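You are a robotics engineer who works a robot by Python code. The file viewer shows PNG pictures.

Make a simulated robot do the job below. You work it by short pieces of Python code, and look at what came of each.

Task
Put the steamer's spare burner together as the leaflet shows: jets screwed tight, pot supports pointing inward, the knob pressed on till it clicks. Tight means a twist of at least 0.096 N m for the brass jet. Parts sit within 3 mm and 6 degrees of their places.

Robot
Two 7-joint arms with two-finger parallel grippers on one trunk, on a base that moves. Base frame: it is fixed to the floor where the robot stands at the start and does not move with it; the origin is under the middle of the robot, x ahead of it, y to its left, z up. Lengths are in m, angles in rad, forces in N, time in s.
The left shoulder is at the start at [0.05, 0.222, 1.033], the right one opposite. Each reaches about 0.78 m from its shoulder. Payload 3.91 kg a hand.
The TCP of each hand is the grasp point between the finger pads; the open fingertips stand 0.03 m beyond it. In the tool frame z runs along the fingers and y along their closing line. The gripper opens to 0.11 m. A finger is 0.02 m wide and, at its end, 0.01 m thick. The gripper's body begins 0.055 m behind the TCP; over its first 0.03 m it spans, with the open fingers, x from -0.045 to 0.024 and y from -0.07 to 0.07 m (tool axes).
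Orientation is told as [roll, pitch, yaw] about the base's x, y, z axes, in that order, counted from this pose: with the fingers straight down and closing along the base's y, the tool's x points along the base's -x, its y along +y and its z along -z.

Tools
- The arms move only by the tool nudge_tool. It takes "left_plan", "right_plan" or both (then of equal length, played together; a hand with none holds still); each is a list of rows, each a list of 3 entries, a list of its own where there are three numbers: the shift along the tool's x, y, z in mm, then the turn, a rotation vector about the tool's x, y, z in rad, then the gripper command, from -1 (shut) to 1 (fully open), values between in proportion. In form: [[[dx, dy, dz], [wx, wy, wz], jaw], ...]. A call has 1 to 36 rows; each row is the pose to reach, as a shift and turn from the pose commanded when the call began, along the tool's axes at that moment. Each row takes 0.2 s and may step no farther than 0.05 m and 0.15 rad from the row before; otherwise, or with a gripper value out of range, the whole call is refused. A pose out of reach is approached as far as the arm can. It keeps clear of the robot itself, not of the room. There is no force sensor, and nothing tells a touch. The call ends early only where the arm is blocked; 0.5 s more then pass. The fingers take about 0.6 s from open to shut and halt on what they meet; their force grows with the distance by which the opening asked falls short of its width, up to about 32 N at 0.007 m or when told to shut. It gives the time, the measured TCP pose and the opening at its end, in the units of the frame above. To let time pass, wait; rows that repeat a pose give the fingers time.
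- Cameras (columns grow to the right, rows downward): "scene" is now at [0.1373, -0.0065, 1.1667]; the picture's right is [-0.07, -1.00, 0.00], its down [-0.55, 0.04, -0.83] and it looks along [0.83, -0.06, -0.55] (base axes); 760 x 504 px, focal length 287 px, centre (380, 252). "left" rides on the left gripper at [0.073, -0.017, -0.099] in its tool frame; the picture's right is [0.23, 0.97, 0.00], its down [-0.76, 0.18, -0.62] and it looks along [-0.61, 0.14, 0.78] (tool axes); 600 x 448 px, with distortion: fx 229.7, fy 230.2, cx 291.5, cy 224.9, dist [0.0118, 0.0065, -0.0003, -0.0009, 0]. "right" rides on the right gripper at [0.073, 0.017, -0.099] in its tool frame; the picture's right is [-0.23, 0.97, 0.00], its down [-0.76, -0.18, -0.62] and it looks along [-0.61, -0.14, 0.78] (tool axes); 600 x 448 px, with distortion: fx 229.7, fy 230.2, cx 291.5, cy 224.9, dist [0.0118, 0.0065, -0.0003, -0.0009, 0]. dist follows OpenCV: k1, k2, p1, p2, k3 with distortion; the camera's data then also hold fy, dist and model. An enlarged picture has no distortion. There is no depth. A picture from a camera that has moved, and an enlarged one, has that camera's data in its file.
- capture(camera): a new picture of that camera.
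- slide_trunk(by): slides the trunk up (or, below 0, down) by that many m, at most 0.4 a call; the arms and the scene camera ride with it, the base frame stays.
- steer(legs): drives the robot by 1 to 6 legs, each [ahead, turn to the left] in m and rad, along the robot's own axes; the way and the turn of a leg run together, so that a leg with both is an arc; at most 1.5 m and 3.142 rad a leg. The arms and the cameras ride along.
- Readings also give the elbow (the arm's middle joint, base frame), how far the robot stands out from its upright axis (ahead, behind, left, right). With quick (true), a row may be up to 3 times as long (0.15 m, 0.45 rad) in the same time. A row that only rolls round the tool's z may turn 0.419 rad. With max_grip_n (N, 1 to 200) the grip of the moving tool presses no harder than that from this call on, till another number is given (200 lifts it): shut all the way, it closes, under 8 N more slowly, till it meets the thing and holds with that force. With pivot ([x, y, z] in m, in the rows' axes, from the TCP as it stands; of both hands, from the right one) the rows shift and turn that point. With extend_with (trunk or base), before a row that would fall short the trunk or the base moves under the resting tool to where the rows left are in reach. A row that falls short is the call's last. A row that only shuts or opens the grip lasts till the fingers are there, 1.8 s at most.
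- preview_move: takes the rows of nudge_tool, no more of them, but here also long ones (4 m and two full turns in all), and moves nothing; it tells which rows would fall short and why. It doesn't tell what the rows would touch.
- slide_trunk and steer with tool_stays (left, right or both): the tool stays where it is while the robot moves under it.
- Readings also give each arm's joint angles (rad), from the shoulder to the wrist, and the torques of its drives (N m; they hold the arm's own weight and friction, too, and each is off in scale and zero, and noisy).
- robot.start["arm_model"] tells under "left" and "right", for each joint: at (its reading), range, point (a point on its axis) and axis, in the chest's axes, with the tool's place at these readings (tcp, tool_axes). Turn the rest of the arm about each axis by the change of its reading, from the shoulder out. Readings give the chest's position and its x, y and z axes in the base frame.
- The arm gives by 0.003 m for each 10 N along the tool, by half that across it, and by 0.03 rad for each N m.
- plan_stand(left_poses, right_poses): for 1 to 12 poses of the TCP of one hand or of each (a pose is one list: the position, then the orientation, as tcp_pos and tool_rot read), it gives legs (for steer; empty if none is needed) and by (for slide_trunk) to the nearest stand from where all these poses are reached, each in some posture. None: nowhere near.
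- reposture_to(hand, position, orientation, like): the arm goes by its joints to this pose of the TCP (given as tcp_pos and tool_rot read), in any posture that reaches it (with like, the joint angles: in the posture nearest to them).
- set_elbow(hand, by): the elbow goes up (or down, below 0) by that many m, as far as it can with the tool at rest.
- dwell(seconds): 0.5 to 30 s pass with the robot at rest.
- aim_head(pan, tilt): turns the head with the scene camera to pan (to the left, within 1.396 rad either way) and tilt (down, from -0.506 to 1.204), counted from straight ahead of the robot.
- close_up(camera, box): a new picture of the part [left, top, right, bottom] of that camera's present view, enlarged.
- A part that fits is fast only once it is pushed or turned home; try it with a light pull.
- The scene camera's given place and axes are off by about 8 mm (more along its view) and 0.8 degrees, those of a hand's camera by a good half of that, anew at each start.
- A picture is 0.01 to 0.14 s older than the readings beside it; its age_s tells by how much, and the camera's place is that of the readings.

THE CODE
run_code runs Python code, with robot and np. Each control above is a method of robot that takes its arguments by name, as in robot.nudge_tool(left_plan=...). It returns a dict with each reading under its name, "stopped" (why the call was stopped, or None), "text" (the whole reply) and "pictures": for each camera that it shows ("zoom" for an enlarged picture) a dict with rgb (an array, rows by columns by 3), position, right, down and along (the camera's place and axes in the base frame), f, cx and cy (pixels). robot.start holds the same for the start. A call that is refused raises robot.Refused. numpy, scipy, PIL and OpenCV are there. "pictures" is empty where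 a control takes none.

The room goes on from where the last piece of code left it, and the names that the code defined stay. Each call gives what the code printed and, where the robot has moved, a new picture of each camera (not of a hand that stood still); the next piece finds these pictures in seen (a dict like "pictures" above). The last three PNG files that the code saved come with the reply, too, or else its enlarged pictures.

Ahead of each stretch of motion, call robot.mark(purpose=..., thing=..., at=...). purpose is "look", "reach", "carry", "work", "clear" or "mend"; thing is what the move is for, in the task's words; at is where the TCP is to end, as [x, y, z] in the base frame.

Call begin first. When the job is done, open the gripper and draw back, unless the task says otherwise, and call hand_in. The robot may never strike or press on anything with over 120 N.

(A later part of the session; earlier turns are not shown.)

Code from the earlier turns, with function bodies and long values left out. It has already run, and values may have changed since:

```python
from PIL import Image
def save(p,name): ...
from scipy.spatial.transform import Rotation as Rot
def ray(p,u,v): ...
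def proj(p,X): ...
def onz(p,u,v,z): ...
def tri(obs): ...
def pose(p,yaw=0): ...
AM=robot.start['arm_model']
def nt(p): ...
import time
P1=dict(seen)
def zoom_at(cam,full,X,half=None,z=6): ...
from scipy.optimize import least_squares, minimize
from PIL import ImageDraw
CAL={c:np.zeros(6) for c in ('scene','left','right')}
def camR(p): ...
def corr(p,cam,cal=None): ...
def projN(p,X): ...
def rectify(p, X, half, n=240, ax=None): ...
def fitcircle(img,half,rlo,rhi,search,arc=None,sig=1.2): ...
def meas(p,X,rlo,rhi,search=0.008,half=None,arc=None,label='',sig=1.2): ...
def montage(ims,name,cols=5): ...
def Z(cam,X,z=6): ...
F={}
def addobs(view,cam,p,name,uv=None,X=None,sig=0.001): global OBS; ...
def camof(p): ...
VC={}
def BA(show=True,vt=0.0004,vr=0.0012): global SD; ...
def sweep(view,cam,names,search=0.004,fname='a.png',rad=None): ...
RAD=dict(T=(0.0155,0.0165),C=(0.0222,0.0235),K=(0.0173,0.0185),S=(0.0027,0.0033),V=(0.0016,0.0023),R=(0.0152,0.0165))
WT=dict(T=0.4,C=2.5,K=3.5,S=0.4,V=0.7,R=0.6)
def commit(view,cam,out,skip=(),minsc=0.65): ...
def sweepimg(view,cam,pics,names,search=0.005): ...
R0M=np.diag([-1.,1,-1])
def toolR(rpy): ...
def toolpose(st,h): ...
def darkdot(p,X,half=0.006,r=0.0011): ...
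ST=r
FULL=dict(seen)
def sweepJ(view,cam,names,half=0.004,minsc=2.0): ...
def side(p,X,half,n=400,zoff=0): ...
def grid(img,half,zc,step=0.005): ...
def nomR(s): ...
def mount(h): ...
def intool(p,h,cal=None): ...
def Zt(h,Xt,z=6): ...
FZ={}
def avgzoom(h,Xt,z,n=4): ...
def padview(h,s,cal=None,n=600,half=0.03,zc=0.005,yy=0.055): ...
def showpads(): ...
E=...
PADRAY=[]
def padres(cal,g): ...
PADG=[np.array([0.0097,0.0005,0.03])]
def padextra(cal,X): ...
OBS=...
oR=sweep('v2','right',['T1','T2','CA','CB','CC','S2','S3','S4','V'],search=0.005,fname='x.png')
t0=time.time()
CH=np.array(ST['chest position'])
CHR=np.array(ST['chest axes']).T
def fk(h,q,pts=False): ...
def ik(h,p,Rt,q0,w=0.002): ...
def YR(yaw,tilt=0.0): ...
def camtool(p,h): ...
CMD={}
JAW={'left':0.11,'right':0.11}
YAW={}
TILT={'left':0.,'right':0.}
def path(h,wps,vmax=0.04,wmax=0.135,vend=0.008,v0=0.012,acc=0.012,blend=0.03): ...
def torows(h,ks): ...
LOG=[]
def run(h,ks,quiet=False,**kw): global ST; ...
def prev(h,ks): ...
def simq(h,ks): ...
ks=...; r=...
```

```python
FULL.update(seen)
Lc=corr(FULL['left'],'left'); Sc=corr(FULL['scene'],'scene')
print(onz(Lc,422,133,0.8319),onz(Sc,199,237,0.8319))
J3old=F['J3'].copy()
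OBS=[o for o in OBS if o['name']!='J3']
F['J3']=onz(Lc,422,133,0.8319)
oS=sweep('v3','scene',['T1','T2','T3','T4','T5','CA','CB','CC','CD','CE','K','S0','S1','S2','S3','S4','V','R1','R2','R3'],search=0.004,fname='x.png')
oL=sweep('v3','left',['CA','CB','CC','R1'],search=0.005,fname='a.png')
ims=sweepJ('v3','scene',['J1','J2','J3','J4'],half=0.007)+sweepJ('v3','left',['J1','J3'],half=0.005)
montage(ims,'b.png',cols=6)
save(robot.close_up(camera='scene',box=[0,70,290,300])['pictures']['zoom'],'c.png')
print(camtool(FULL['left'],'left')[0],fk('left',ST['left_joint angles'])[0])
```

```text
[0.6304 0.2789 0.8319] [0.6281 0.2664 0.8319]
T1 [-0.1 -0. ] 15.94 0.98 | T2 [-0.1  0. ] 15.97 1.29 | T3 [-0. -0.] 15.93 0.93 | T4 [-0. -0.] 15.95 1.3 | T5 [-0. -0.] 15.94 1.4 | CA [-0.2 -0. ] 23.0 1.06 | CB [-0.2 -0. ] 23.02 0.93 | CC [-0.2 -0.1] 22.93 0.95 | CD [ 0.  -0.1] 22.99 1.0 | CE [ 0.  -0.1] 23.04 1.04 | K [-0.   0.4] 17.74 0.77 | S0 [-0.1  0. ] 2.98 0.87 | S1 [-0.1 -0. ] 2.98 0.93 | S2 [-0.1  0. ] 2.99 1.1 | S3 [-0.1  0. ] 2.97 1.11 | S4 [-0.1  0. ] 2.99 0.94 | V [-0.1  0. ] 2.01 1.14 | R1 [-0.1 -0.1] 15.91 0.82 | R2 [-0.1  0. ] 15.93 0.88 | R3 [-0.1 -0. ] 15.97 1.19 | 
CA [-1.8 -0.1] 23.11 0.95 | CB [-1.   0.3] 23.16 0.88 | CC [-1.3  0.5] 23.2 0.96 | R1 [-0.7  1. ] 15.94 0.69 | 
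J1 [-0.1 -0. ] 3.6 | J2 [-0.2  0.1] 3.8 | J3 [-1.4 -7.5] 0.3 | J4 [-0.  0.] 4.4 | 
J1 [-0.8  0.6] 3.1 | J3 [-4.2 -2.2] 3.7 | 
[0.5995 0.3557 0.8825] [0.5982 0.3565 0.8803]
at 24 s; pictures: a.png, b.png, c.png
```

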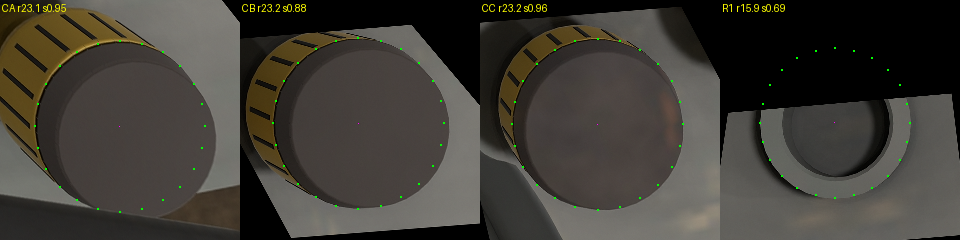

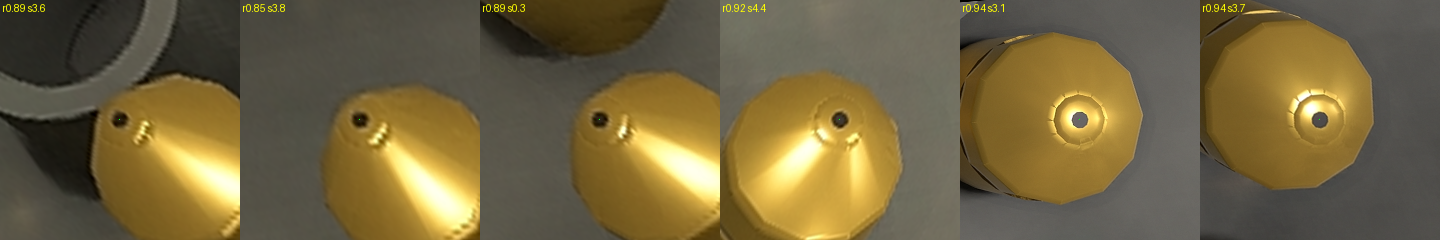

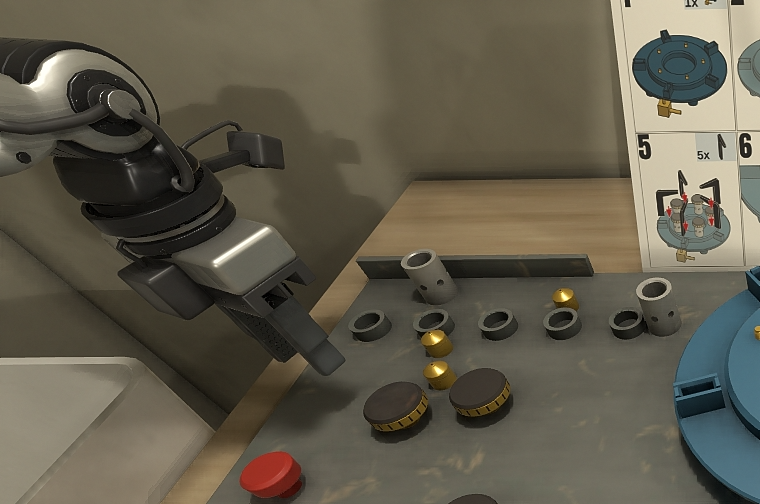

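```python
F['J3']=F['J3']+np.array([-0.0036,-0.0028,0])
commit('v3','scene',oS); commit('v3','left',oL,skip=['CA'])
ims=sweepJ('v3','scene',['J3'],half=0.003)+sweepJ('v3','left',['J3'],half=0.003)
BA(vt=0.0006,vr=0.0013)
print(F['J3'],F['J1'],VC['v3','left']*1000)
def pnp(h,obs,p0,R0_,st=0.0008,sr=0.0015):
    """obs: list of (dir in true camera axes, X world, sigma rad) -> true tool pose"""
    t,M=mount(h); tc=t+M@CAL[h][:3]; Mc=M@Rot.from_rotvec(CAL[h][3:]).as_matrix()
    def f(x,raw_=False):
        Rt=Rot.from_rotvec(x[3:]).as_matrix()@R0_; c=p0+x[:3]+Rt@tc; out=[];mm=[]
        for d,X,sg in obs:
            q=(Rt@Mc).T@(X-c); L_=np.linalg.norm(q); e=np.cross(q/L_,d); mm.append(round(float(np.linalg.norm(e)*L_*1000),2))
            e=e/np.hypot(sg,0.00008/L_); n_=np.linalg.norm(e); out.append(e*np.sqrt(np.log1p(n_*n_/4)*4/(n_*n_+1e-12)))
        if raw_: return mm
        return np.concatenate(out+[x[:3]/st,x[3:]/sr])
    o=least_squares(f,np.zeros(6),x_scale=1e-3)
    return p0+o.x[:3],Rot.from_rotvec(o.x[3:]).as_matrix()@R0_,f(o.x,True)
def readpose(h):
    a=toolpose(ST,h); b=camtool(FULL[h],h)
    return (a[0]+b[0])/2,Rot.from_matrix([a[1],b[1]]).mean().as_matrix()
def posed(p,h,pose):
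    q=intool(p,h); p0,Rt=pose; q['position']=p0+Rt@q['position']
    for k in ('right','down','along'): q[k]=Rt@q[k]
    return q
TRUE={}
def visible(h,X,pose,w):
    # is X hidden by the gripper body / fingers, or out of the picture?
    full=posed(FULL[h],h,pose); u,v=proj(full,X)
    if not(8<u<592 and 8<v<440) or (X-full['position'])@full['along']<0.02: return False
    Xt=pose[1].T@(X-pose[0]); c=intool(FULL[h],h)['position']
    P=c+(Xt-c)*np.linspace(0.05,0.98,150)[:,None]
    body=(P[:,0]<0.027)&(P[:,0]>-0.047)&(abs(P[:,1])<0.075)&(P[:,2]<-0.052)
    fing=(abs(P[:,0])<0.013)&(abs(P[:,1])<w/2+0.016)&(abs(P[:,1])>w/2-0.003)&(P[:,2]<0.033)
    return not(body.any() or fing.any())
VIEW=[10]
def locate(h,names,search=0.003,fname='a.png',rezero=True,keep=True,hide=None):
    pose=readpose(h); obs=[];ims=[];used=[]; VIEW[0]+=1; w=ST[h+'_gripper_width']; tmp=[]
    for k in names:
        if not visible(h,F[k],pose,w): continue
        if hide is not None:
            Xt=pose[1].T@(F[k]-pose[0]); c=intool(FULL[h],h)['position']; P=c+(Xt-c)*np.linspace(0.05,1,150)[:,None]
            if ((np.hypot(P[:,0],P[:,1])<hide[0]+0.003)&(P[:,2]>hide[1])&(P[:,2]<hide[2]+0.002)).any(): continue
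        full=posed(FULL[h],h,pose); dist=np.linalg.norm(F[k]-full['position'])
        size=(0.006 if k[0]=='J' else RAD[k[0]][1])+search+0.004
        z=float(np.clip(448/(2.6*size/dist*230),1.5,6))
        p=posed(zoom_at(h,full,F[k],z=z),h,pose)
        if k[0]=='J': Y,rad,sc,im=darkdot(p,F[k],half=search+0.002); ok=sc>1.8; sg=0.5/p['f']
        else:
            rr=RAD[k[0]]; Y,rad,sc,im=meas(p,F[k],*rr,search=search,label=k,half=rr[1]+search+0.004); ok=sc>0.55; sg=WT[k[0]]/p['f'] if k[0] not in 'CK' else 0.001/dist
        ims.append(im)
        if ok:
            d=Y-p['position']; d=camR(p).T@(d/np.linalg.norm(d)); obs.append((d,F[k].copy(),sg)); used.append(k); tmp.append((k,p,Y,sg))
    p1,R1,mm=pnp(h,obs,*pose)
    if keep:
        for (k,p,Y,sg),e in zip(tmp,mm):
            if e<0.6 and k[0] not in 'CK': addobs('v%d'%VIEW[0],h,p,k,X=Y,sig=sg)
    if ims: montage(ims,fname,cols=6)
    print(f'locate {h}: true-read mm',np.round((p1-pose[0])*1000,1),'true-cmd mm',np.round((p1-CMD[h][0])*1000,2),'mrad',np.round(Rot.from_matrix(R1@CMD[h][1].T).as_rotvec()*1000,1),dict(zip(used,mm)))
    TRUE[h]=(p1,R1)
    if rezero: CMD[h]=(p1.copy(),CMD[h][1])
    return p1,R1
locate('left',['J1','J3','CB','CC'],keep=False)
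```

```text
J3 [ 3.3 -1.1] 0.2 | 
J3 [-0.6  0.6] 3.0 | 
scene [  3.5   1.   -1.3 -10.8 -17.   11.7] sd [0.6 0.7 0.8 1.3 1.2 1.1]
left [-1.5  1.2  8.6 -1.   7.1  6. ] sd [0.2 0.3 0.8 1.5 1.2 1.1]
right [-2.1  0.6 -8.3  2.1  5.7  3.1] sd [0.2 0.4 0.9 1.6 1.2 1.2]
cost 26.1 nobs 166 rms mm 0.06312103550564069
   v2 right T5 0.7 sig 0.12 mm
   v2 right S4 0.6 sig 0.1 mm
   v1 left S4 0.6 sig 0.09 mm
   v1 right T5 0.6 sig 0.1 mm
   v1 left S0 0.6 sig 0.08 mm
   v0 left T4 0.6 sig 0.28 mm
[0.6267 0.2764 0.8322] [0.6641 0.298  0.8322] [ 0.3874 -0.3215  0.116   0.1949  0.1191  0.1569]
locate left: true-read mm [ 0.4 -0.7 -0.1] true-cmd mm [2.88 2.41 2.4 ] mrad [-2.9  1.9 -0.9] {'J1': 0.04, 'J3': 0.04, 'CB': 0.08, 'CC': 0.23}
at 24 s; pictures: a.png
```

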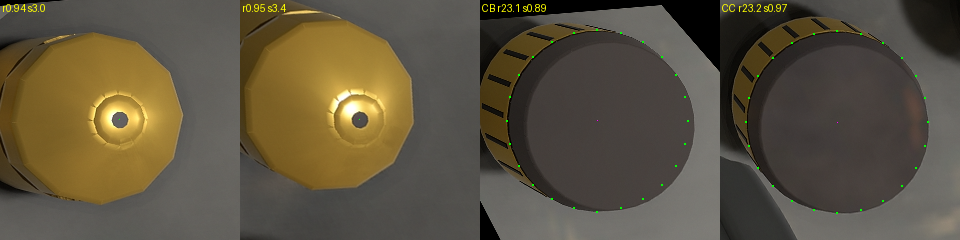

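```python
ims=[]
for c in ('scene','left'):
    r=robot.capture(camera=c); FULL[c]=r['pictures'][c]; print(r['text'],r.get('time'),FULL[c]['age_s'])
    p=Z(c,F['J3'],z=6 if c=='scene' else 3)
    im=Image.fromarray(p['rgb']); d=ImageDraw.Draw(im)
    for k in ('J1','J3'):
        u,v=proj(p,F[k]); d.ellipse([u-2,v-2,u+2,v+2],outline=(255,0,0))
    ims.append(im)
    print(darkdot(p,F['J3'],half=0.012)[:3])
montage(ims,'a.png')
```

```text
taken None 0.089
(array([0.6286, 0.2716, 0.8322]), np.float64(0.0008844610989907417), np.float64(3.7379325361562277))
taken None 0.113
(array([0.6263, 0.2766, 0.8322]), np.float64(0.0009139126503474786), np.float64(3.5123519994075174))
at 24 s; pictures: a.png
```

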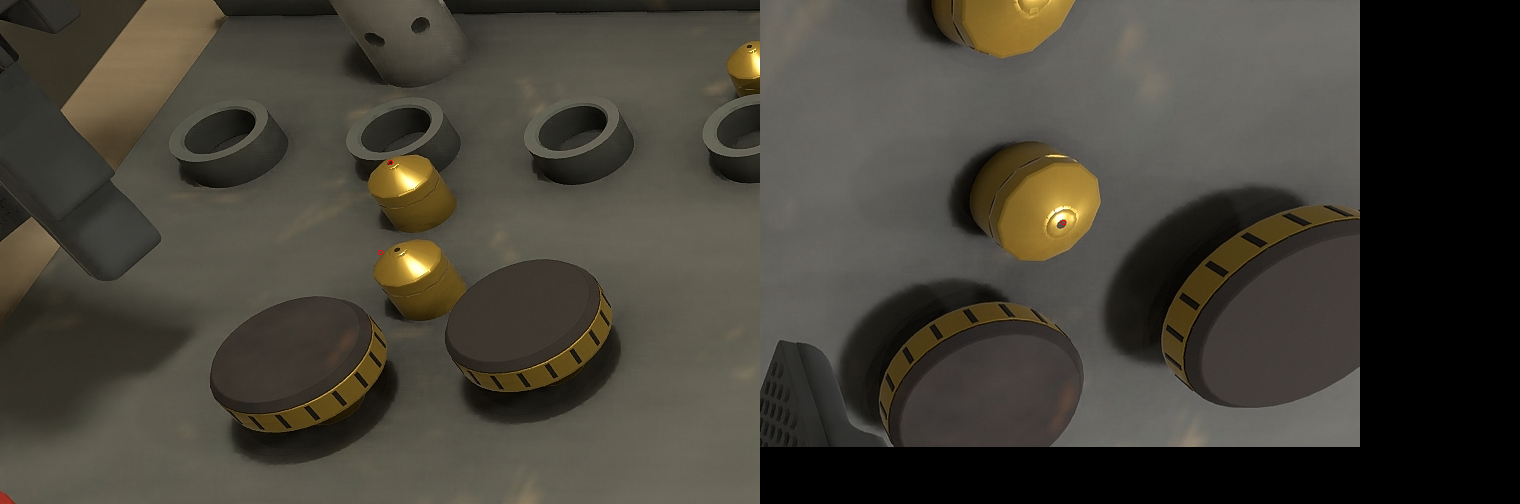

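```python
r=robot.dwell(seconds=0.6); ST=r; print(r['time'], r['left_tcp_pos'])
for c in ('scene','left'): FULL[c]=robot.capture(camera=c)['pictures'][c]
save(robot.close_up(camera='scene',box=[120,170,320,300])['pictures']['zoom'],'a.png')
```

```text
25.0 [0.5988, 0.3564, 0.8826]
at 25 s; pictures: scene, a.png
```

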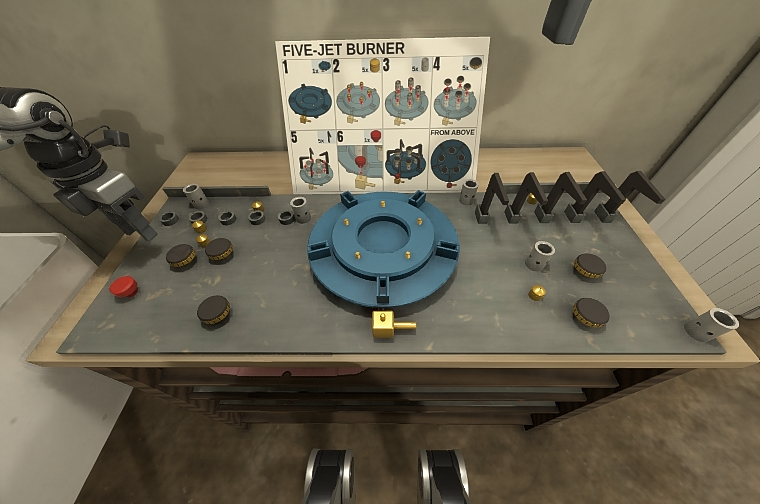

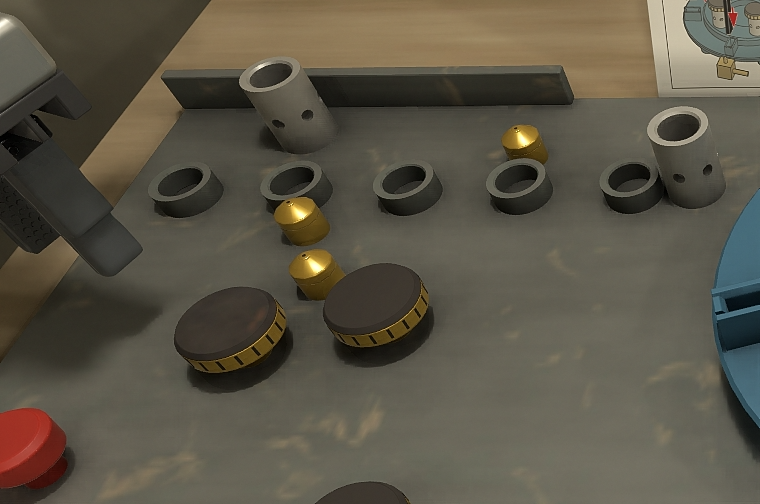

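```python
OBS=[o for o in OBS if o['name']!='J3']
Ys=[]
for c in ('scene','left'):
    p=Z(c,F['J3']+[0.005,-0.012,0],z=6 if c=='scene' else 3)
    if c=='left': p=posed(p,'left',TRUE['left'])
    Y,rad,sc,im=darkdot(p,F['J3']+[0.005,-0.012,0],half=0.014); print(c,Y,sc); Ys.append(Y)
F['J3']=np.mean(Ys,0)
OBST={'T':0.016,'C':0.0235,'K':0.018,'J':0.0105,'R':0.016}
F['R4']=F['R3']+(F['R3']-F['R2']); F['R5']=F['R2']-(F['R3']-F['R2'])
def clearance(X,yaw,w,skip,thick=0.011):
    c,s=np.cos(yaw),np.sin(yaw); best=(1,'')
    for k,P in F.items():
        if k in skip or k[0] not in OBST: continue
        d=P[:2]-X[:2]; a=abs(d@[c,s]); b=abs(d@[-s,c])
        dd=np.hypot(max(a-0.01,0),max(w/2-b,b-w/2-thick,0))-OBST[k[0]]
        best=min(best,(round(float(dd)*1000,1) if False else dd,k))
    return round(best[0]*1000,1),best[1]
for y in np.arange(2.2,5.4,0.2): print(round(y,1),clearance(F['J3'],y,0.034,['J3']),clearance(F['J1'],y,0.034,['J1','J3']),clearance(F['J2'],y,0.034,['J2']))
```

```text
scene [0.6307 0.2666 0.8322] 3.7874940132725623
left [0.6309 0.2666 0.8322] 3.540062140678842
2.2 (np.float64(3.1), 'CC') (np.float64(-12.3), 'R5') (np.float64(-15.0), 'R3')
2.4 (np.float64(2.6), 'CB') (np.float64(-12.5), 'R5') (np.float64(-12.3), 'R3')
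2.6 (np.float64(3.6), 'CB') (np.float64(-13.9), 'R5') (np.float64(-7.3), 'R3')
2.8 (np.float64(4.3), 'CB') (np.float64(-10.0), 'R5') (np.float64(-3.0), 'R3')
3.0 (np.float64(3.0), 'CB') (np.float64(-4.9), 'R5') (np.float64(0.6), 'R3')
3.2 (np.float64(2.9), 'CB') (np.float64(-0.6), 'R5') (np.float64(4.4), 'R3')
3.4 (np.float64(5.2), 'CB') (np.float64(3.0), 'R5') (np.float64(8.4), 'R3')
3.6 (np.float64(5.2), 'CC') (np.float64(6.8), 'R5') (np.float64(8.4), 'R3')
3.8 (np.float64(0.2), 'CC') (np.float64(10.8), 'R5') (np.float64(4.4), 'R3')
4.0 (np.float64(-3.3), 'CC') (np.float64(8.5), 'R5') (np.float64(0.6), 'R3')
4.2 (np.float64(-4.3), 'CC') (np.float64(4.6), 'R5') (np.float64(-3.0), 'R3')
4.4 (np.float64(-2.9), 'CC') (np.float64(1.0), 'R5') (np.float64(-7.3), 'R3')
4.6 (np.float64(-2.8), 'CC') (np.float64(-2.9), 'R5') (np.float64(-12.4), 'R3')
4.8 (np.float64(-4.2), 'CC') (np.float64(-7.7), 'R5') (np.float64(-15.0), 'R3')
5.0 (np.float64(-3.5), 'CC') (np.float64(-13.0), 'R5') (np.float64(-14.0), 'R3')
5.2 (np.float64(-0.2), 'CC') (np.float64(-13.0), 'R5') (np.float64(-14.2), 'R3')
at 25 s; pictures: 285_zoom.png, 286_zoom.png
```

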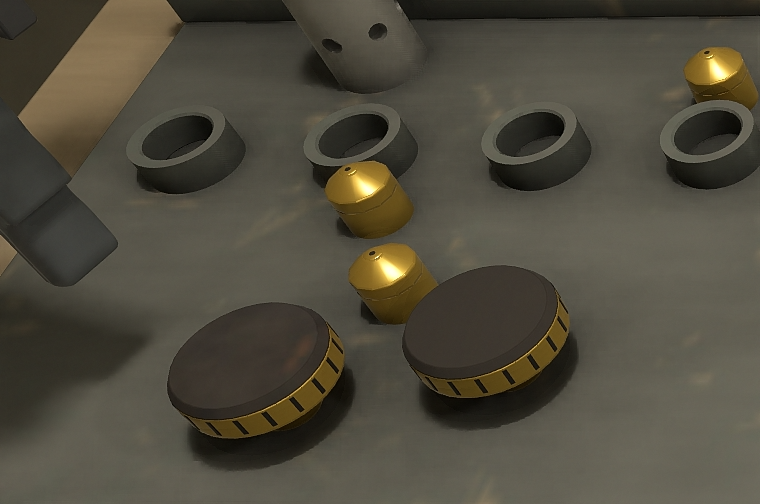

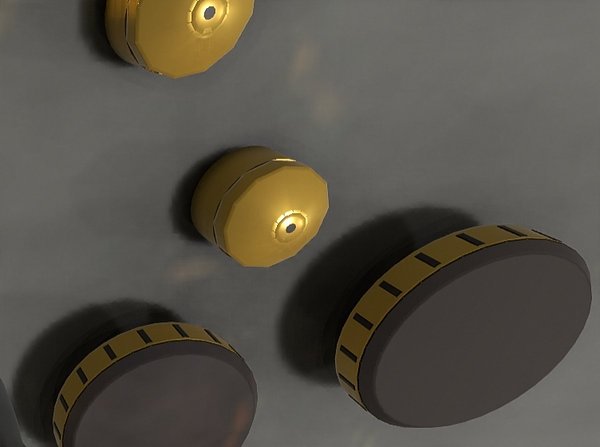

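```python
print(clearance(F['J3'],3.5,0.031,['J3']))
robot.mark(purpose='reach',thing='jet',at=[*F['J3'][:2],0.843])
ks=path('left',[dict(p=[*F['J3'][:2],0.886],yaw=3.5,w=0.031,b=0.012),dict(p=[*F['J3'][:2],0.873])])
r=run('left',ks)
locate('left',['J1','J3','R1','R2','R5','CB','CC'][:4]+['CB','CC'])
```

```text
(np.float64(7.7), 'CB')
t=26.7 rows=6 cmd=[0.6308 0.2666 0.873  3.5    0.     0.031 ] err mm=[-2.9 -1.8 -1.9] mrad=[2. 2. 3.] w=0.0311
   q=[1.775, 0.93, -2.101, 1.435, -1.393, 1.23, 0.602] tau=[12.68, -0.81, 5.79, -0.93, 0.1, -0.26, -0.21]
locate left: true-read mm [0. 0. 0.] true-cmd mm [-17.14  43.65   3.96] mrad [  -1.1    1.7 -249.8] {}
at 27 s; pictures: scene, left, a.png
```

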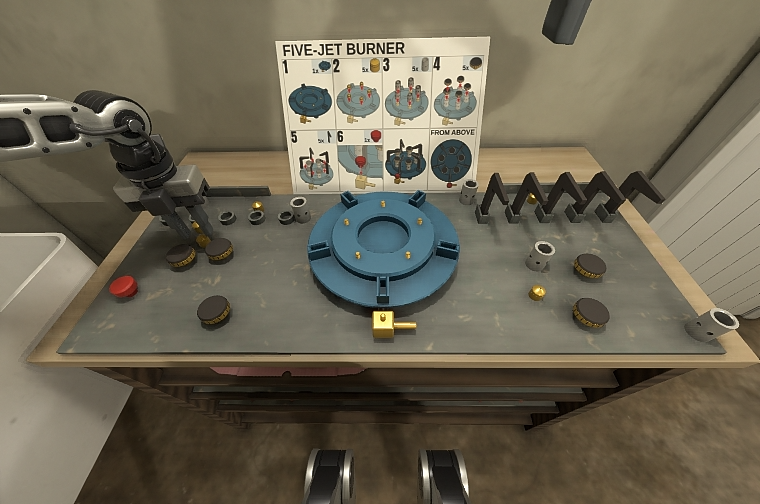

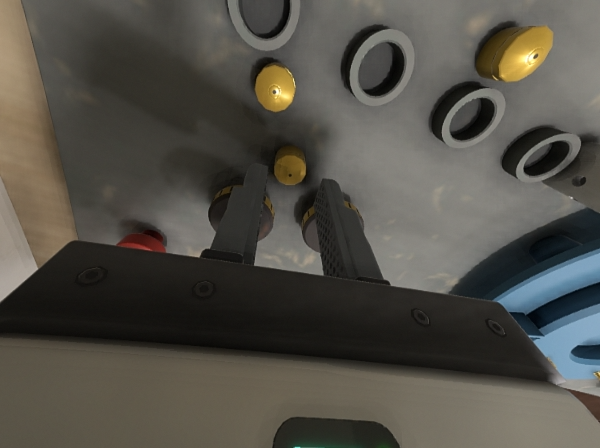

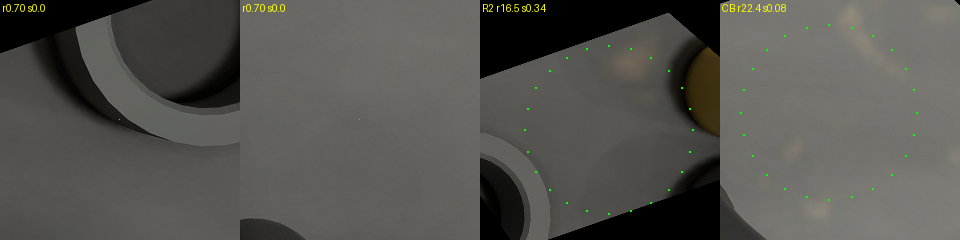

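```python
CMD['left']=(LOG[-1][1][:3]-np.array([2.88,2.41,2.4])/1000,YR(3.5))
_locate=locate
def cap(*cs):
    for c in cs: FULL[c]=robot.capture(camera=c)['pictures'][c]
def locate(h,names,**kw):
    cap(h); kw.setdefault('rezero',False); return _locate(h,names,**kw)
locate('left',['J1','J2','J3','R2','R3'])
print(ST['text'])
p=posed(Zt('left',[0,0,0.045],z=3),'left',TRUE['left']); save(p,'b.png')
```

```text
locate left: true-read mm [ 0.5 -0.9 -0.2] true-cmd mm [ 0.75 -0.53 -0.37] mrad [1.1 1.5 2.6] {'J1': 0.05, 'J2': 0.06, 'J3': 0.02, 'R2': 0.07, 'R3': 0.05}
time: 26.7
left_tcp_pos: [0.6279, 0.2648, 0.8711]
left_tool_rot: [-0.002, -0.001, -2.78]
left_gripper_width: 0.0311
left_joint angles: [1.775, 0.93, -2.101, 1.435, -1.393, 1.23, 0.602]
left_joint torques: [12.68, -0.81, 5.79, -0.93, 0.1, -0.26, -0.21]
left_elbow: [0.3574, 0.3119, 1.1549]
right_tcp_pos: [0.5408, -0.2702, 1.216]
right_tool_rot: [0.001, 0.0, 0.199]
right_gripper_width: 0.11
right_joint angles: [2.22, 0.71, -1.335, 1.847, -0.853, 2.007, -1.778]
right_joint torques: [8.59, -1.98, 4.42, -2.29, 0.11, -0.06, 0.02]
right_elbow: [0.5226, -0.5255, 1.2732]
left joints allow a turn about the tool's z of: [3.491, -2.443]
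trunk travel left (down, up): [-0.365, 0.118]
robot x, y, heading: [0.2132, -0.1817, 0.201]
stands out: [0.591, 0.293, 0.519, 0.467]
chest position: [0.2117, -0.1785, 1.1259]
chest axes: [[0.9802, 0.1982, 0.0001], [-0.1982, 0.9802, 0.0], [-0.0001, -0.0001, 1.0]]
head pan, tilt: [0.002, 0.869]
at 27 s; pictures: a.png, b.png
```

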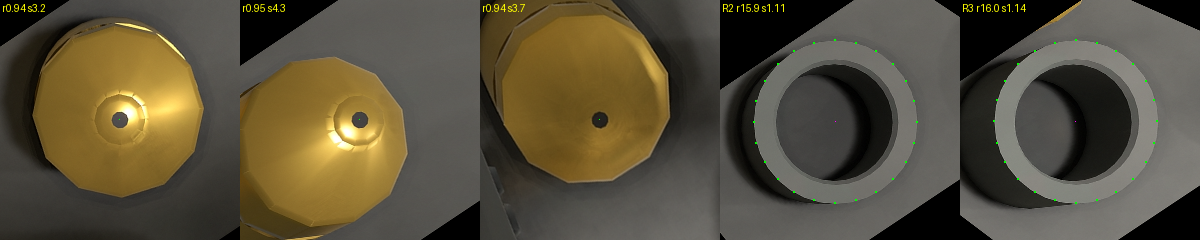

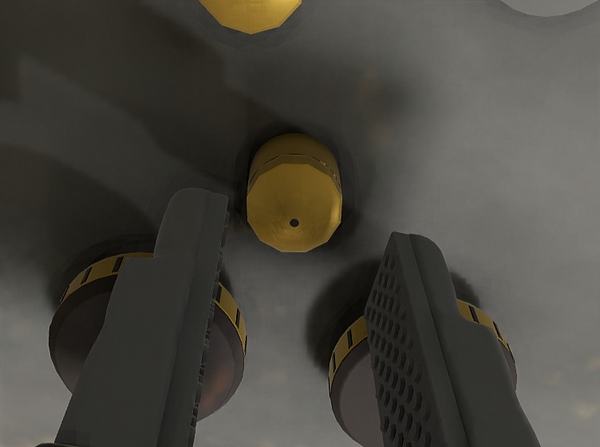

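```python
p=intool(Zt('left',[0.01,0,0.0],z=1.8),'left')
img=rectify(p,[0.0096,0,-0.01],0.05,n=700,ax=(np.array([0,1.,0]),np.array([0,0,1.])))
im=Image.fromarray(np.clip(img*2.0,0,255).astype(np.uint8)); d=ImageDraw.Draw(im)
for z in np.arange(-0.05,0.041,0.01):
    v=349.5+(z+0.01)*7000; d.line([0,v,700,v],fill=(0,120,0)); d.text((2,v),f'{z*1000:.0f}',fill=(0,255,0))
for y in np.arange(-0.04,0.041,0.01):
    u=349.5+y*7000; d.line([u,0,u,700],fill=(0,120,0)); d.text((u,2),f'{y*1000:.0f}',fill=(0,255,0))
im.save('a.png')
print([ (round(y,2),clearance(F['J3'],y,0.031,['J3'],thick=0.017)) for y in (3.4,3.45,3.5,3.55,3.6)])
```

```text
[(3.4, (np.float64(2.8), 'CB')), (3.45, (np.float64(4.0), 'CB')), (3.5, (np.float64(5.4), 'CB')), (3.55, (np.float64(6.5), 'CC')), (3.6, (np.float64(5.1), 'CC'))]
at 27 s; pictures: a.png
```

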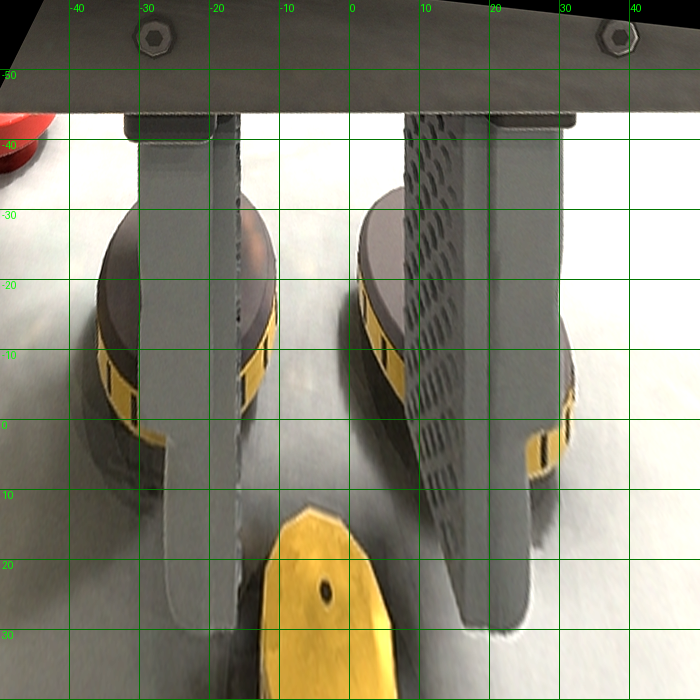

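```python
def off(h): return TRUE[h][0]-CMD[h][0]
def grip(k,w=0.0):
    k=k.copy(); k[5]=w; return k
o=off('left'); tgt=np.array([*F['J3'][:2],0.8425])-o
ks=path('left',[dict(p=tgt+[0,0,0.018],b=0.005,v=0.014),dict(p=tgt,v=0.012)],vend=0.004)
r=run('left',ks+[grip(ks[-1])],max_grip_n=16)
def held_dot(h,guess,fname='b.png',half=0.004):
    p=intool(Zt(h,guess,z=5),h); Y,rad,sc,im=darkdot(p,np.array(guess,float),half=half)
    return p,Y,sc,im
locate('left',['J1','J2','R2','R3'])
Xt=TRUE['left'][1].T@(F['J3']-TRUE['left'][0]); print('expected tip in tool',Xt*1000)
p,Y,sc,im=held_dot('left',Xt); print(Y*1000,sc); save(p,'b.png')
q=np.array(ST['left_joint angles'])
for y in (4.6,4.8,5.0): print(y,simq('left',path('left',[dict(p=[*F['S2'][:2],0.92],yaw=y)])))
```

```text
t=28.5 rows=4 cmd=[0.63   0.2671 0.8429 3.5    0.     0.    ] err mm=[-0.   1.5 -0.4] mrad=[2. 2. 2.] w=0.0205
   q=[1.707, 0.908, -2.103, 1.388, -1.401, 1.173, 0.583] tau=[12.42, -0.69, 5.65, -0.58, 0.14, -0.21, -0.11]
locate left: true-read mm [ 0.4 -1.3 -0.3] true-cmd mm [ 1.09 -0.2  -0.11] mrad [0.8 2.1 0.6] {'J1': 0.03, 'R2': 0.04, 'R3': 0.04}
expected tip in tool [-0.4186  0.2038 10.5286]
[-0.3985 -0.0814 10.5286] 3.9541375867484305
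4.6 (array([ 1.8205,  0.3433, -1.9158,  1.7279, -1.3704,  1.2842,  2.5735]), np.float64(8.322063419954998e-07))
4.8 (array([ 1.8205,  0.3433, -1.9158,  1.7279, -1.3704,  1.2841,  2.7734]), np.float64(7.578590287114846e-07))
5.0 (array([ 1.8206,  0.3433, -1.9159,  1.7279, -1.3703,  1.2841,  2.9734]), np.float64(6.229039503385226e-07))
at 29 s; pictures: scene, left, a.png, b.png
```

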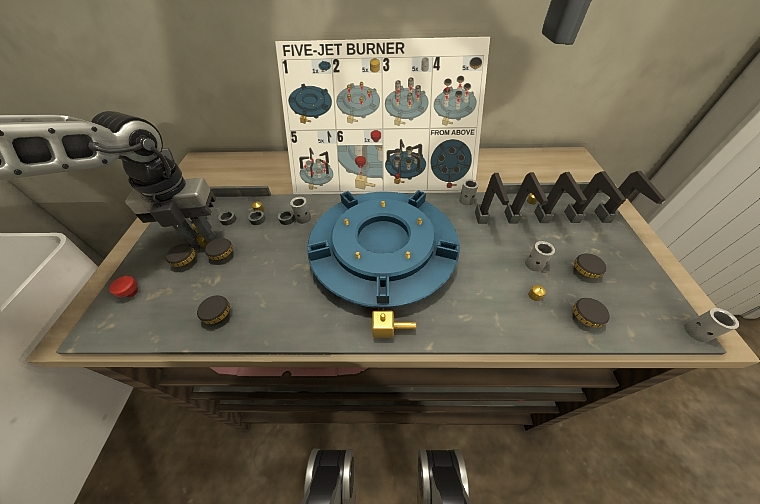

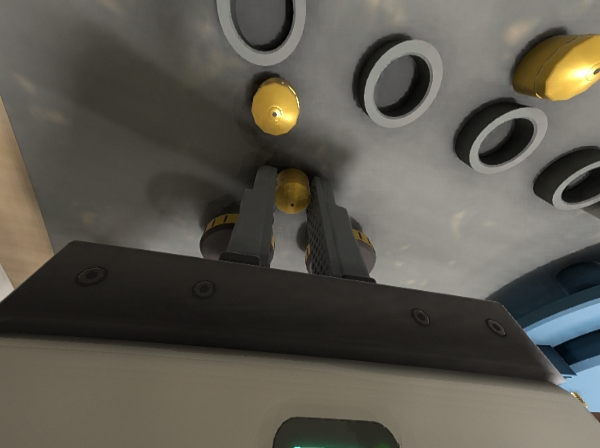

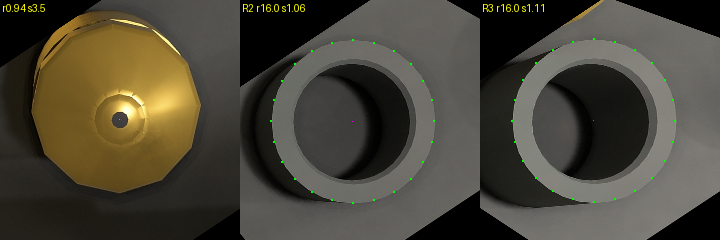

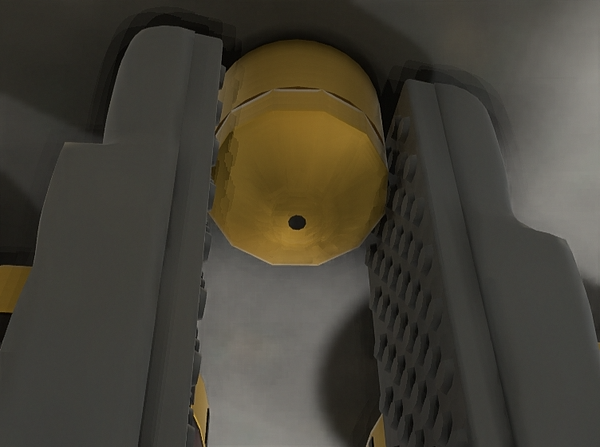

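```python
HELD={'left':Y.copy()}
robot.mark(purpose='carry',thing='jet',at=[*F['S2'][:2],0.902])
p0=CMD['left'][0]
ks=path('left',[dict(p=[p0[0],p0[1],0.925],b=0.04),dict(p=[*F['S2'][:2],0.935],yaw=4.75,b=0.02),dict(p=[*F['S2'][:2],0.912],v=0.015)],vend=0.004)
r=run('left',ks)
locate('left',['S0','S1','S3','S4','V','T2'],hide=(0.0105,0.01,0.034))
p,Y,sc,im=held_dot('left',HELD['left']); print(Y*1000,sc)
cap('scene'); ps=Z('scene',F['S2']+[0,0,0.012]); 
montage([Image.fromarray(p['rgb']),Image.fromarray(ps['rgb'])],'b.png')
print('stud in tool',TRUE['left'][1].T@(F['S2']-TRUE['left'][0])*1000)
```

```text
t=31.7 rows=14 cmd=[ 0.6148 -0.0551  0.912   4.75    0.      0.    ] err mm=[ 1.2  0.5 -3.3] mrad=[-3. -2.  1.] w=0.0205
   q=[1.918, 0.291, -2.07, 1.723, -1.276, 1.147, 2.693] tau=[13.53, 1.06, 5.4, -1.08, 0.12, -0.21, -0.09]
locate left: true-read mm [ 0.6 -0.1  0.8] true-cmd mm [ 2.09  0.08 -2.17] mrad [-2.6 -2.7 -1. ] {'S0': 0.03, 'S1': 0.07, 'V': 0.11}
[-0.3657 -0.0739 10.5286] 3.672072434349978
stud in tool [ 0.1053 -2.1971 38.8589]
at 32 s; pictures: scene, left, a.png, b.png
```

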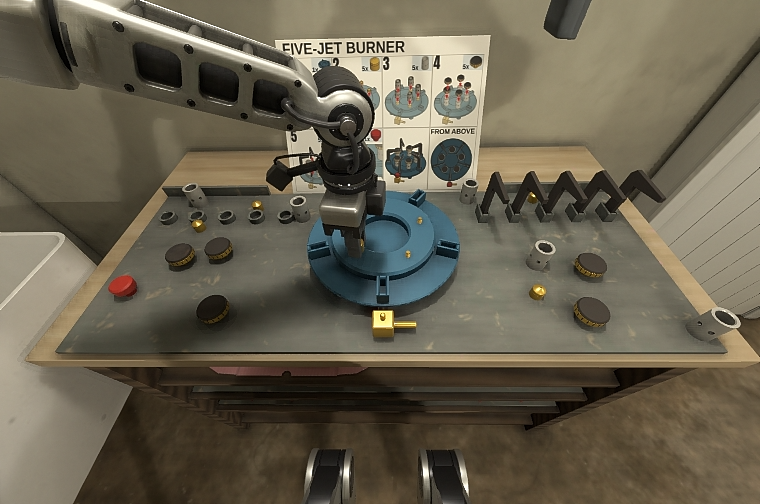

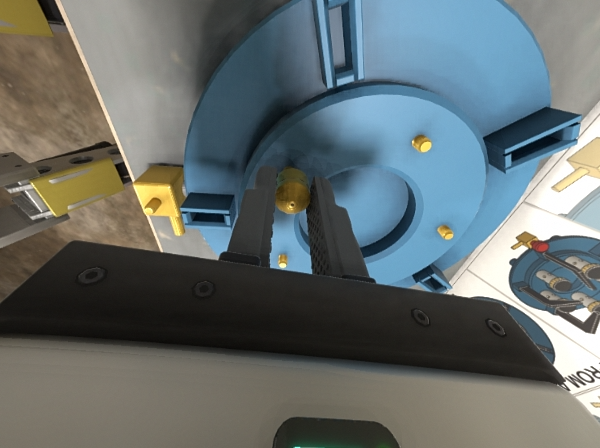

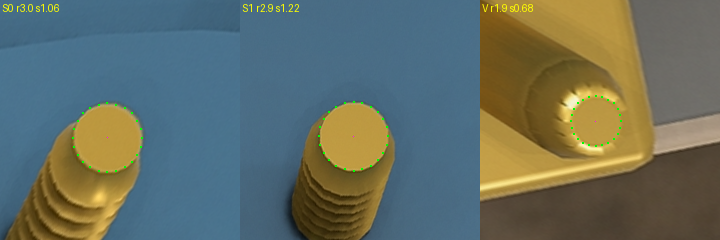

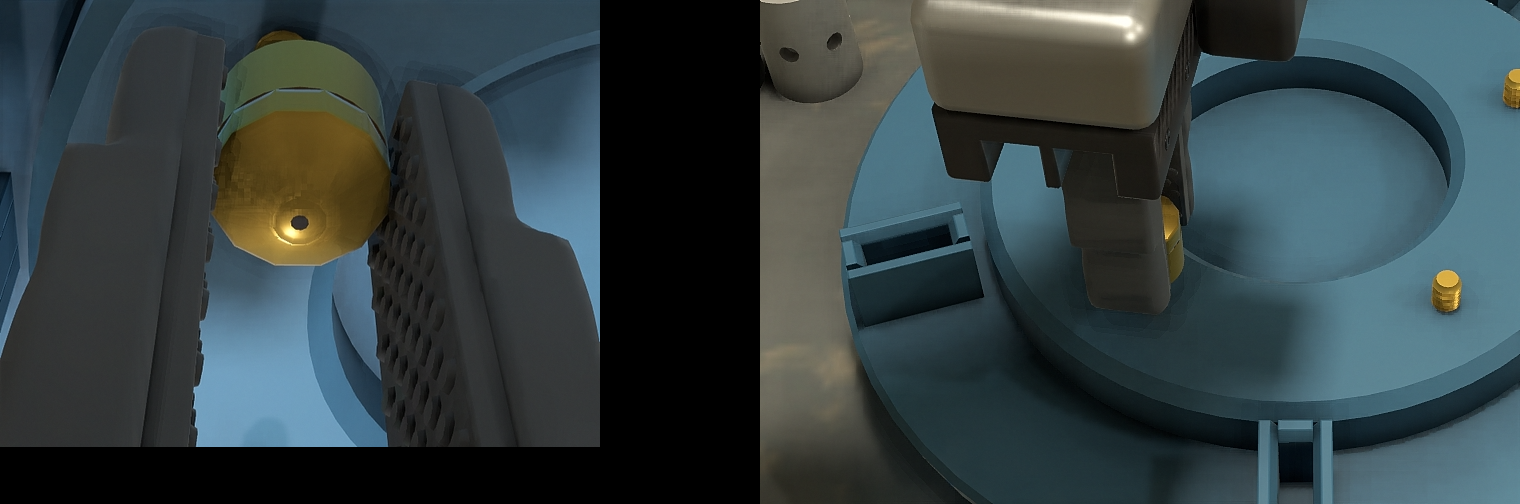

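```python
print(ST['chest position'],ST['chest axes'])
JB=0.0231
def jetstate(h,S):
    p1,R1=TRUE[h]; b=p1+R1@(HELD[h]+[0,0,JB]); print('jet bottom - stud top (mm)',np.round((b-F[S])*1000,2)); return b-F[S]
o=off('left'); Rt=CMD['left'][1]
tgt=F['S2']+[0,0,-0.0015]-Rt@(HELD['left']+[0,0,JB])-0.5*o
ks=path('left',[dict(p=[tgt[0],tgt[1],CMD['left'][0][2]-0.002],b=0.001,v=0.003),dict(p=tgt,v=0.003)],vend=0.002,v0=0.003)
r=run('left',ks)
locate('left',['S0','S1','S3','S4','V'],hide=(0.0105,0.01,0.034))
p,Y,sc,im=held_dot('left',HELD['left']); print(Y*1000,sc); jetstate('left','S2')
print(ST['chest position'],ST['chest axes'])
```

```text
[0.2125, -0.1785, 1.1221] [[0.9802, 0.1982, -0.0001], [-0.1982, 0.9802, 0.0], [0.0001, 0.0, 1.0]]
t=32.6 rows=3 cmd=[ 0.6139 -0.0548  0.9042  4.75    0.      0.    ] err mm=[-0.4 -0.9 -1.3] mrad=[-3. -2.  1.] w=0.0205
   q=[1.908, 0.29, -2.077, 1.73, -1.288, 1.133, 2.704] tau=[13.11, 0.72, 5.37, -1.58, 0.12, -0.16, -0.07]
locate left: true-read mm [0.7 0.4 0.1] true-cmd mm [ 0.98 -0.54 -0.66] mrad [-1.4 -3.3 -0.9] {'S0': 0.01, 'S1': 0.06, 'V': 0.11}
[-0.3661 -0.07   10.5286] 3.6827253985239556
jet bottom - stud top (mm) [ 0.05 -0.63 -1.07]
[0.2125, -0.1785, 1.122] [[0.9802, 0.1982, -0.0001], [-0.1982, 0.9802, 0.0], [0.0001, 0.0, 1.0]]
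at 33 s; pictures: scene, left, a.png
```

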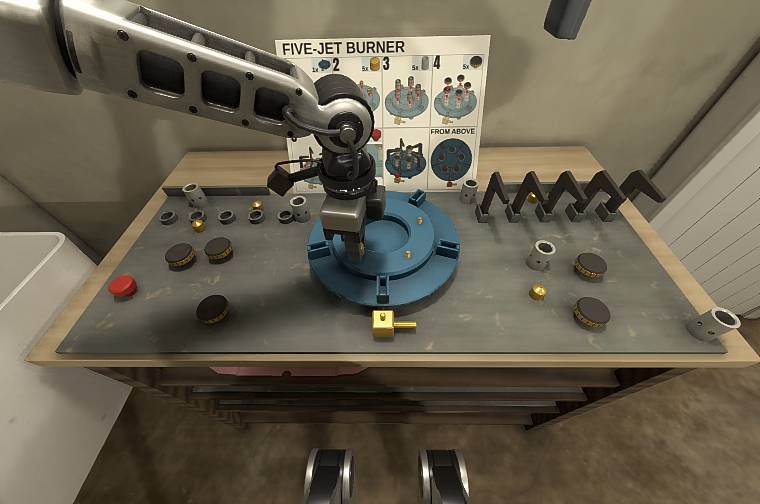

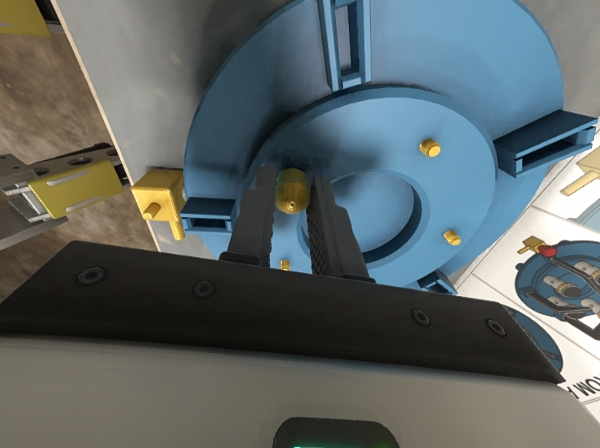

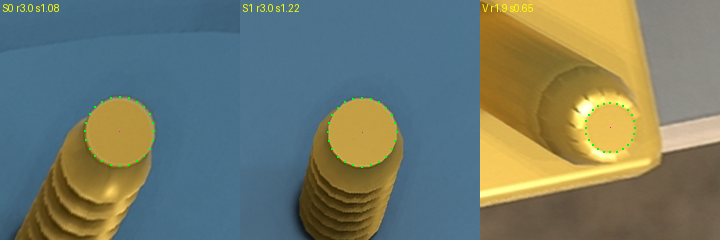

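```python
def check(h,S,names=('S0','S1','S2','S3','S4','V'),fname='a.png'):
    locate(h,[n for n in names if n!=S and n not in COVER],hide=(0.0105,0.01,0.034),fname=fname)
    p,Y,sc,im=held_dot(h,HELD[h]); print('dot in tool',np.round(Y*1000,2),round(sc,1)); d=jetstate(h,S); return p,Y,d
COVER=set()
tgt=CMD['left'][0]+[0,0.0005,-0.004]
r=run('left',path('left',[dict(p=tgt,v=0.0018)],vend=0.0015,v0=0.002))
p,Y,d=check('left','S2')
```

```text
t=33.5 rows=3 cmd=[ 0.6139 -0.0543  0.9002  4.75    0.      0.    ] err mm=[ 0.1  1.1 -1.4] mrad=[-1. -0. -1.] w=0.0205
   q=[1.901, 0.29, -2.082, 1.726, -1.293, 1.127, 2.7] tau=[13.26, 1.0, 5.26, -2.08, 0.0, -0.13, -0.19]
locate left: true-read mm [ 1.6 -0.5  1.4] true-cmd mm [ 1.4  -0.04 -0.08] mrad [-1.5 -1.7 -2.2] {'S0': 0.09, 'S1': 0.05, 'V': 0.08}
dot in tool [-0.43 -0.09 10.53] 3.7
jet bottom - stud top (mm) [ 0.41  0.38 -4.49]
at 34 s; pictures: scene, left, a.png
```

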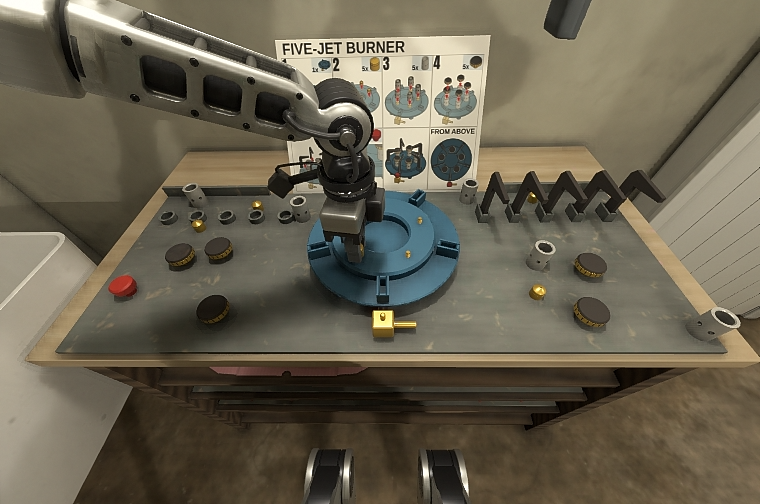

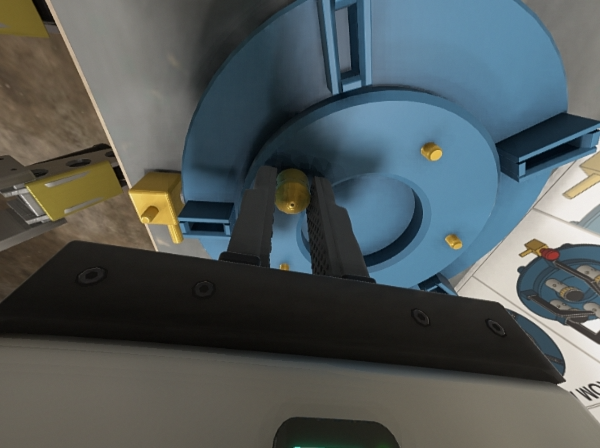

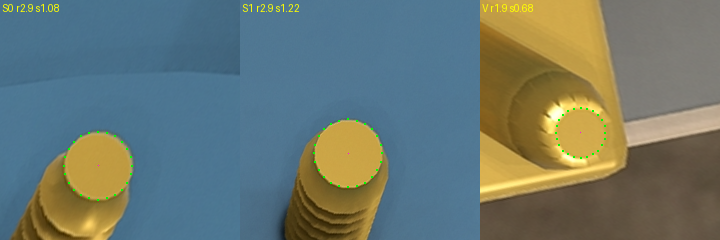

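```python
tgt=CMD['left'][0]+[-0.0003,-0.0002,-0.0025]
r=run('left',path('left',[dict(p=tgt,v=0.0015)],vend=0.0015,v0=0.002))
p,Y,d=check('left','S2')
```

```text
t=34.2 rows=2 cmd=[ 0.6136 -0.0545  0.8977  4.75    0.      0.    ] err mm=[0.6 1.1 1. ] mrad=[-3. -0.  1.] w=0.0205
   q=[1.899, 0.29, -2.084, 1.728, -1.295, 1.127, 2.704] tau=[12.77, 0.71, 4.66, -1.61, -0.06, -0.33, -0.1]
locate left: true-read mm [ 0.2 -0.1  0.2] true-cmd mm [ 1.35 -0.08  1.05] mrad [-1.4 -1.5 -1.4] {'S0': 0.01, 'S1': 0.04, 'V': 0.09}
dot in tool [-0.35 -0.1  10.53] 3.7
jet bottom - stud top (mm) [ 0.06  0.13 -5.86]
at 34 s; pictures: scene, a.png
```

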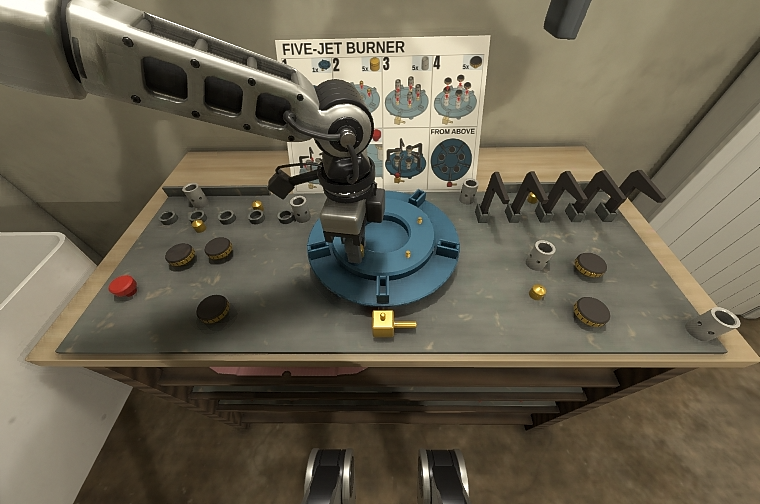

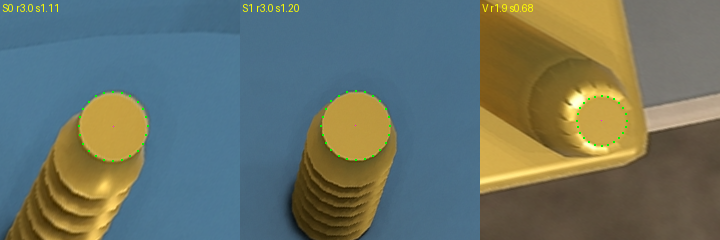

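```python
def rollks(h,dyaw,dz=0.0,w=None,wmax=0.40,ecc=None):
    n=max(2,int(np.ceil(abs(dyaw)/wmax+1.0)))
    v=np.ones(n); v[0]=v[-1]=0.5; u=np.cumsum(v)/v.sum()
    p0,R0_=CMD[h]; ks=[]
    for a in u:
        y=YAW[h]+dyaw*a; p=p0+[0,0,dz*a]
        if ecc is not None: p=p+(R0_-YR(y))@np.array([ecc[0],ecc[1],0])
        ks.append(np.array([*p,y,0,JAW[h] if w is None else w]))
    return ks
def torows(h,ks):
    p0,R0_=CMD[h]; rows=[]; last=np.zeros(3)
    for k in ks:
        Rk=YR(k[3],k[4]); rv=Rot.from_matrix(R0_.T@Rk).as_rotvec(); n=np.linalg.norm(rv)
        if n>1e-9:
            c=[rv*(1+2*np.pi*m/n) for m in (-1,0,1)]; rv=min(c,key=lambda x:np.linalg.norm(x-last))
        last=rv
        rows.append([[round(float(x),3) for x in R0_.T@(k[:3]-p0)*1000],[round(float(x),5) for x in rv],float(np.clip(k[5]/0.055-1,-1,1))])
    return rows
robot.mark(purpose='work',thing='jet',at=[*F['S2'][:2],0.895])
try: r=run('left',rollks('left',-2.8,dz=-0.0006,ecc=HELD['left']))
except robot.Refused as e:
    print('refused',e)
    try: r=run('left',rollks('left',-2.8,dz=-0.0006))
    except robot.Refused as e:
        print('refused',e); r=run('left',rollks('left',-2.8))
p,Y,d=check('left','S2'); save(p,'b.png')
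```

```text
t=36.2 rows=8 cmd=[ 0.6136 -0.0553  0.8971  1.95    0.      0.    ] err mm=[ 0.8 -0.1  0.1] mrad=[ 3. -1. -0.] w=0.0205
   q=[1.759, 0.342, -1.92, 1.724, -1.435, 1.267, -0.061] tau=[11.73, 1.31, 5.29, -0.64, -0.03, -0.2, -0.2]
locate left: true-read mm [ 0.1 -0.9 -0.1] true-cmd mm [ 1.46 -0.66  0.4 ] mrad [ 3.9 -2.4  1. ] {'S1': 1.02, 'S3': 0.02, 'V': 0.12}
dot in tool [-0.35 -0.1  10.53] 3.7
jet bottom - stud top (mm) [ 0.2  -0.26 -7.12]
at 36 s; pictures: scene, left, a.png, b.png
```

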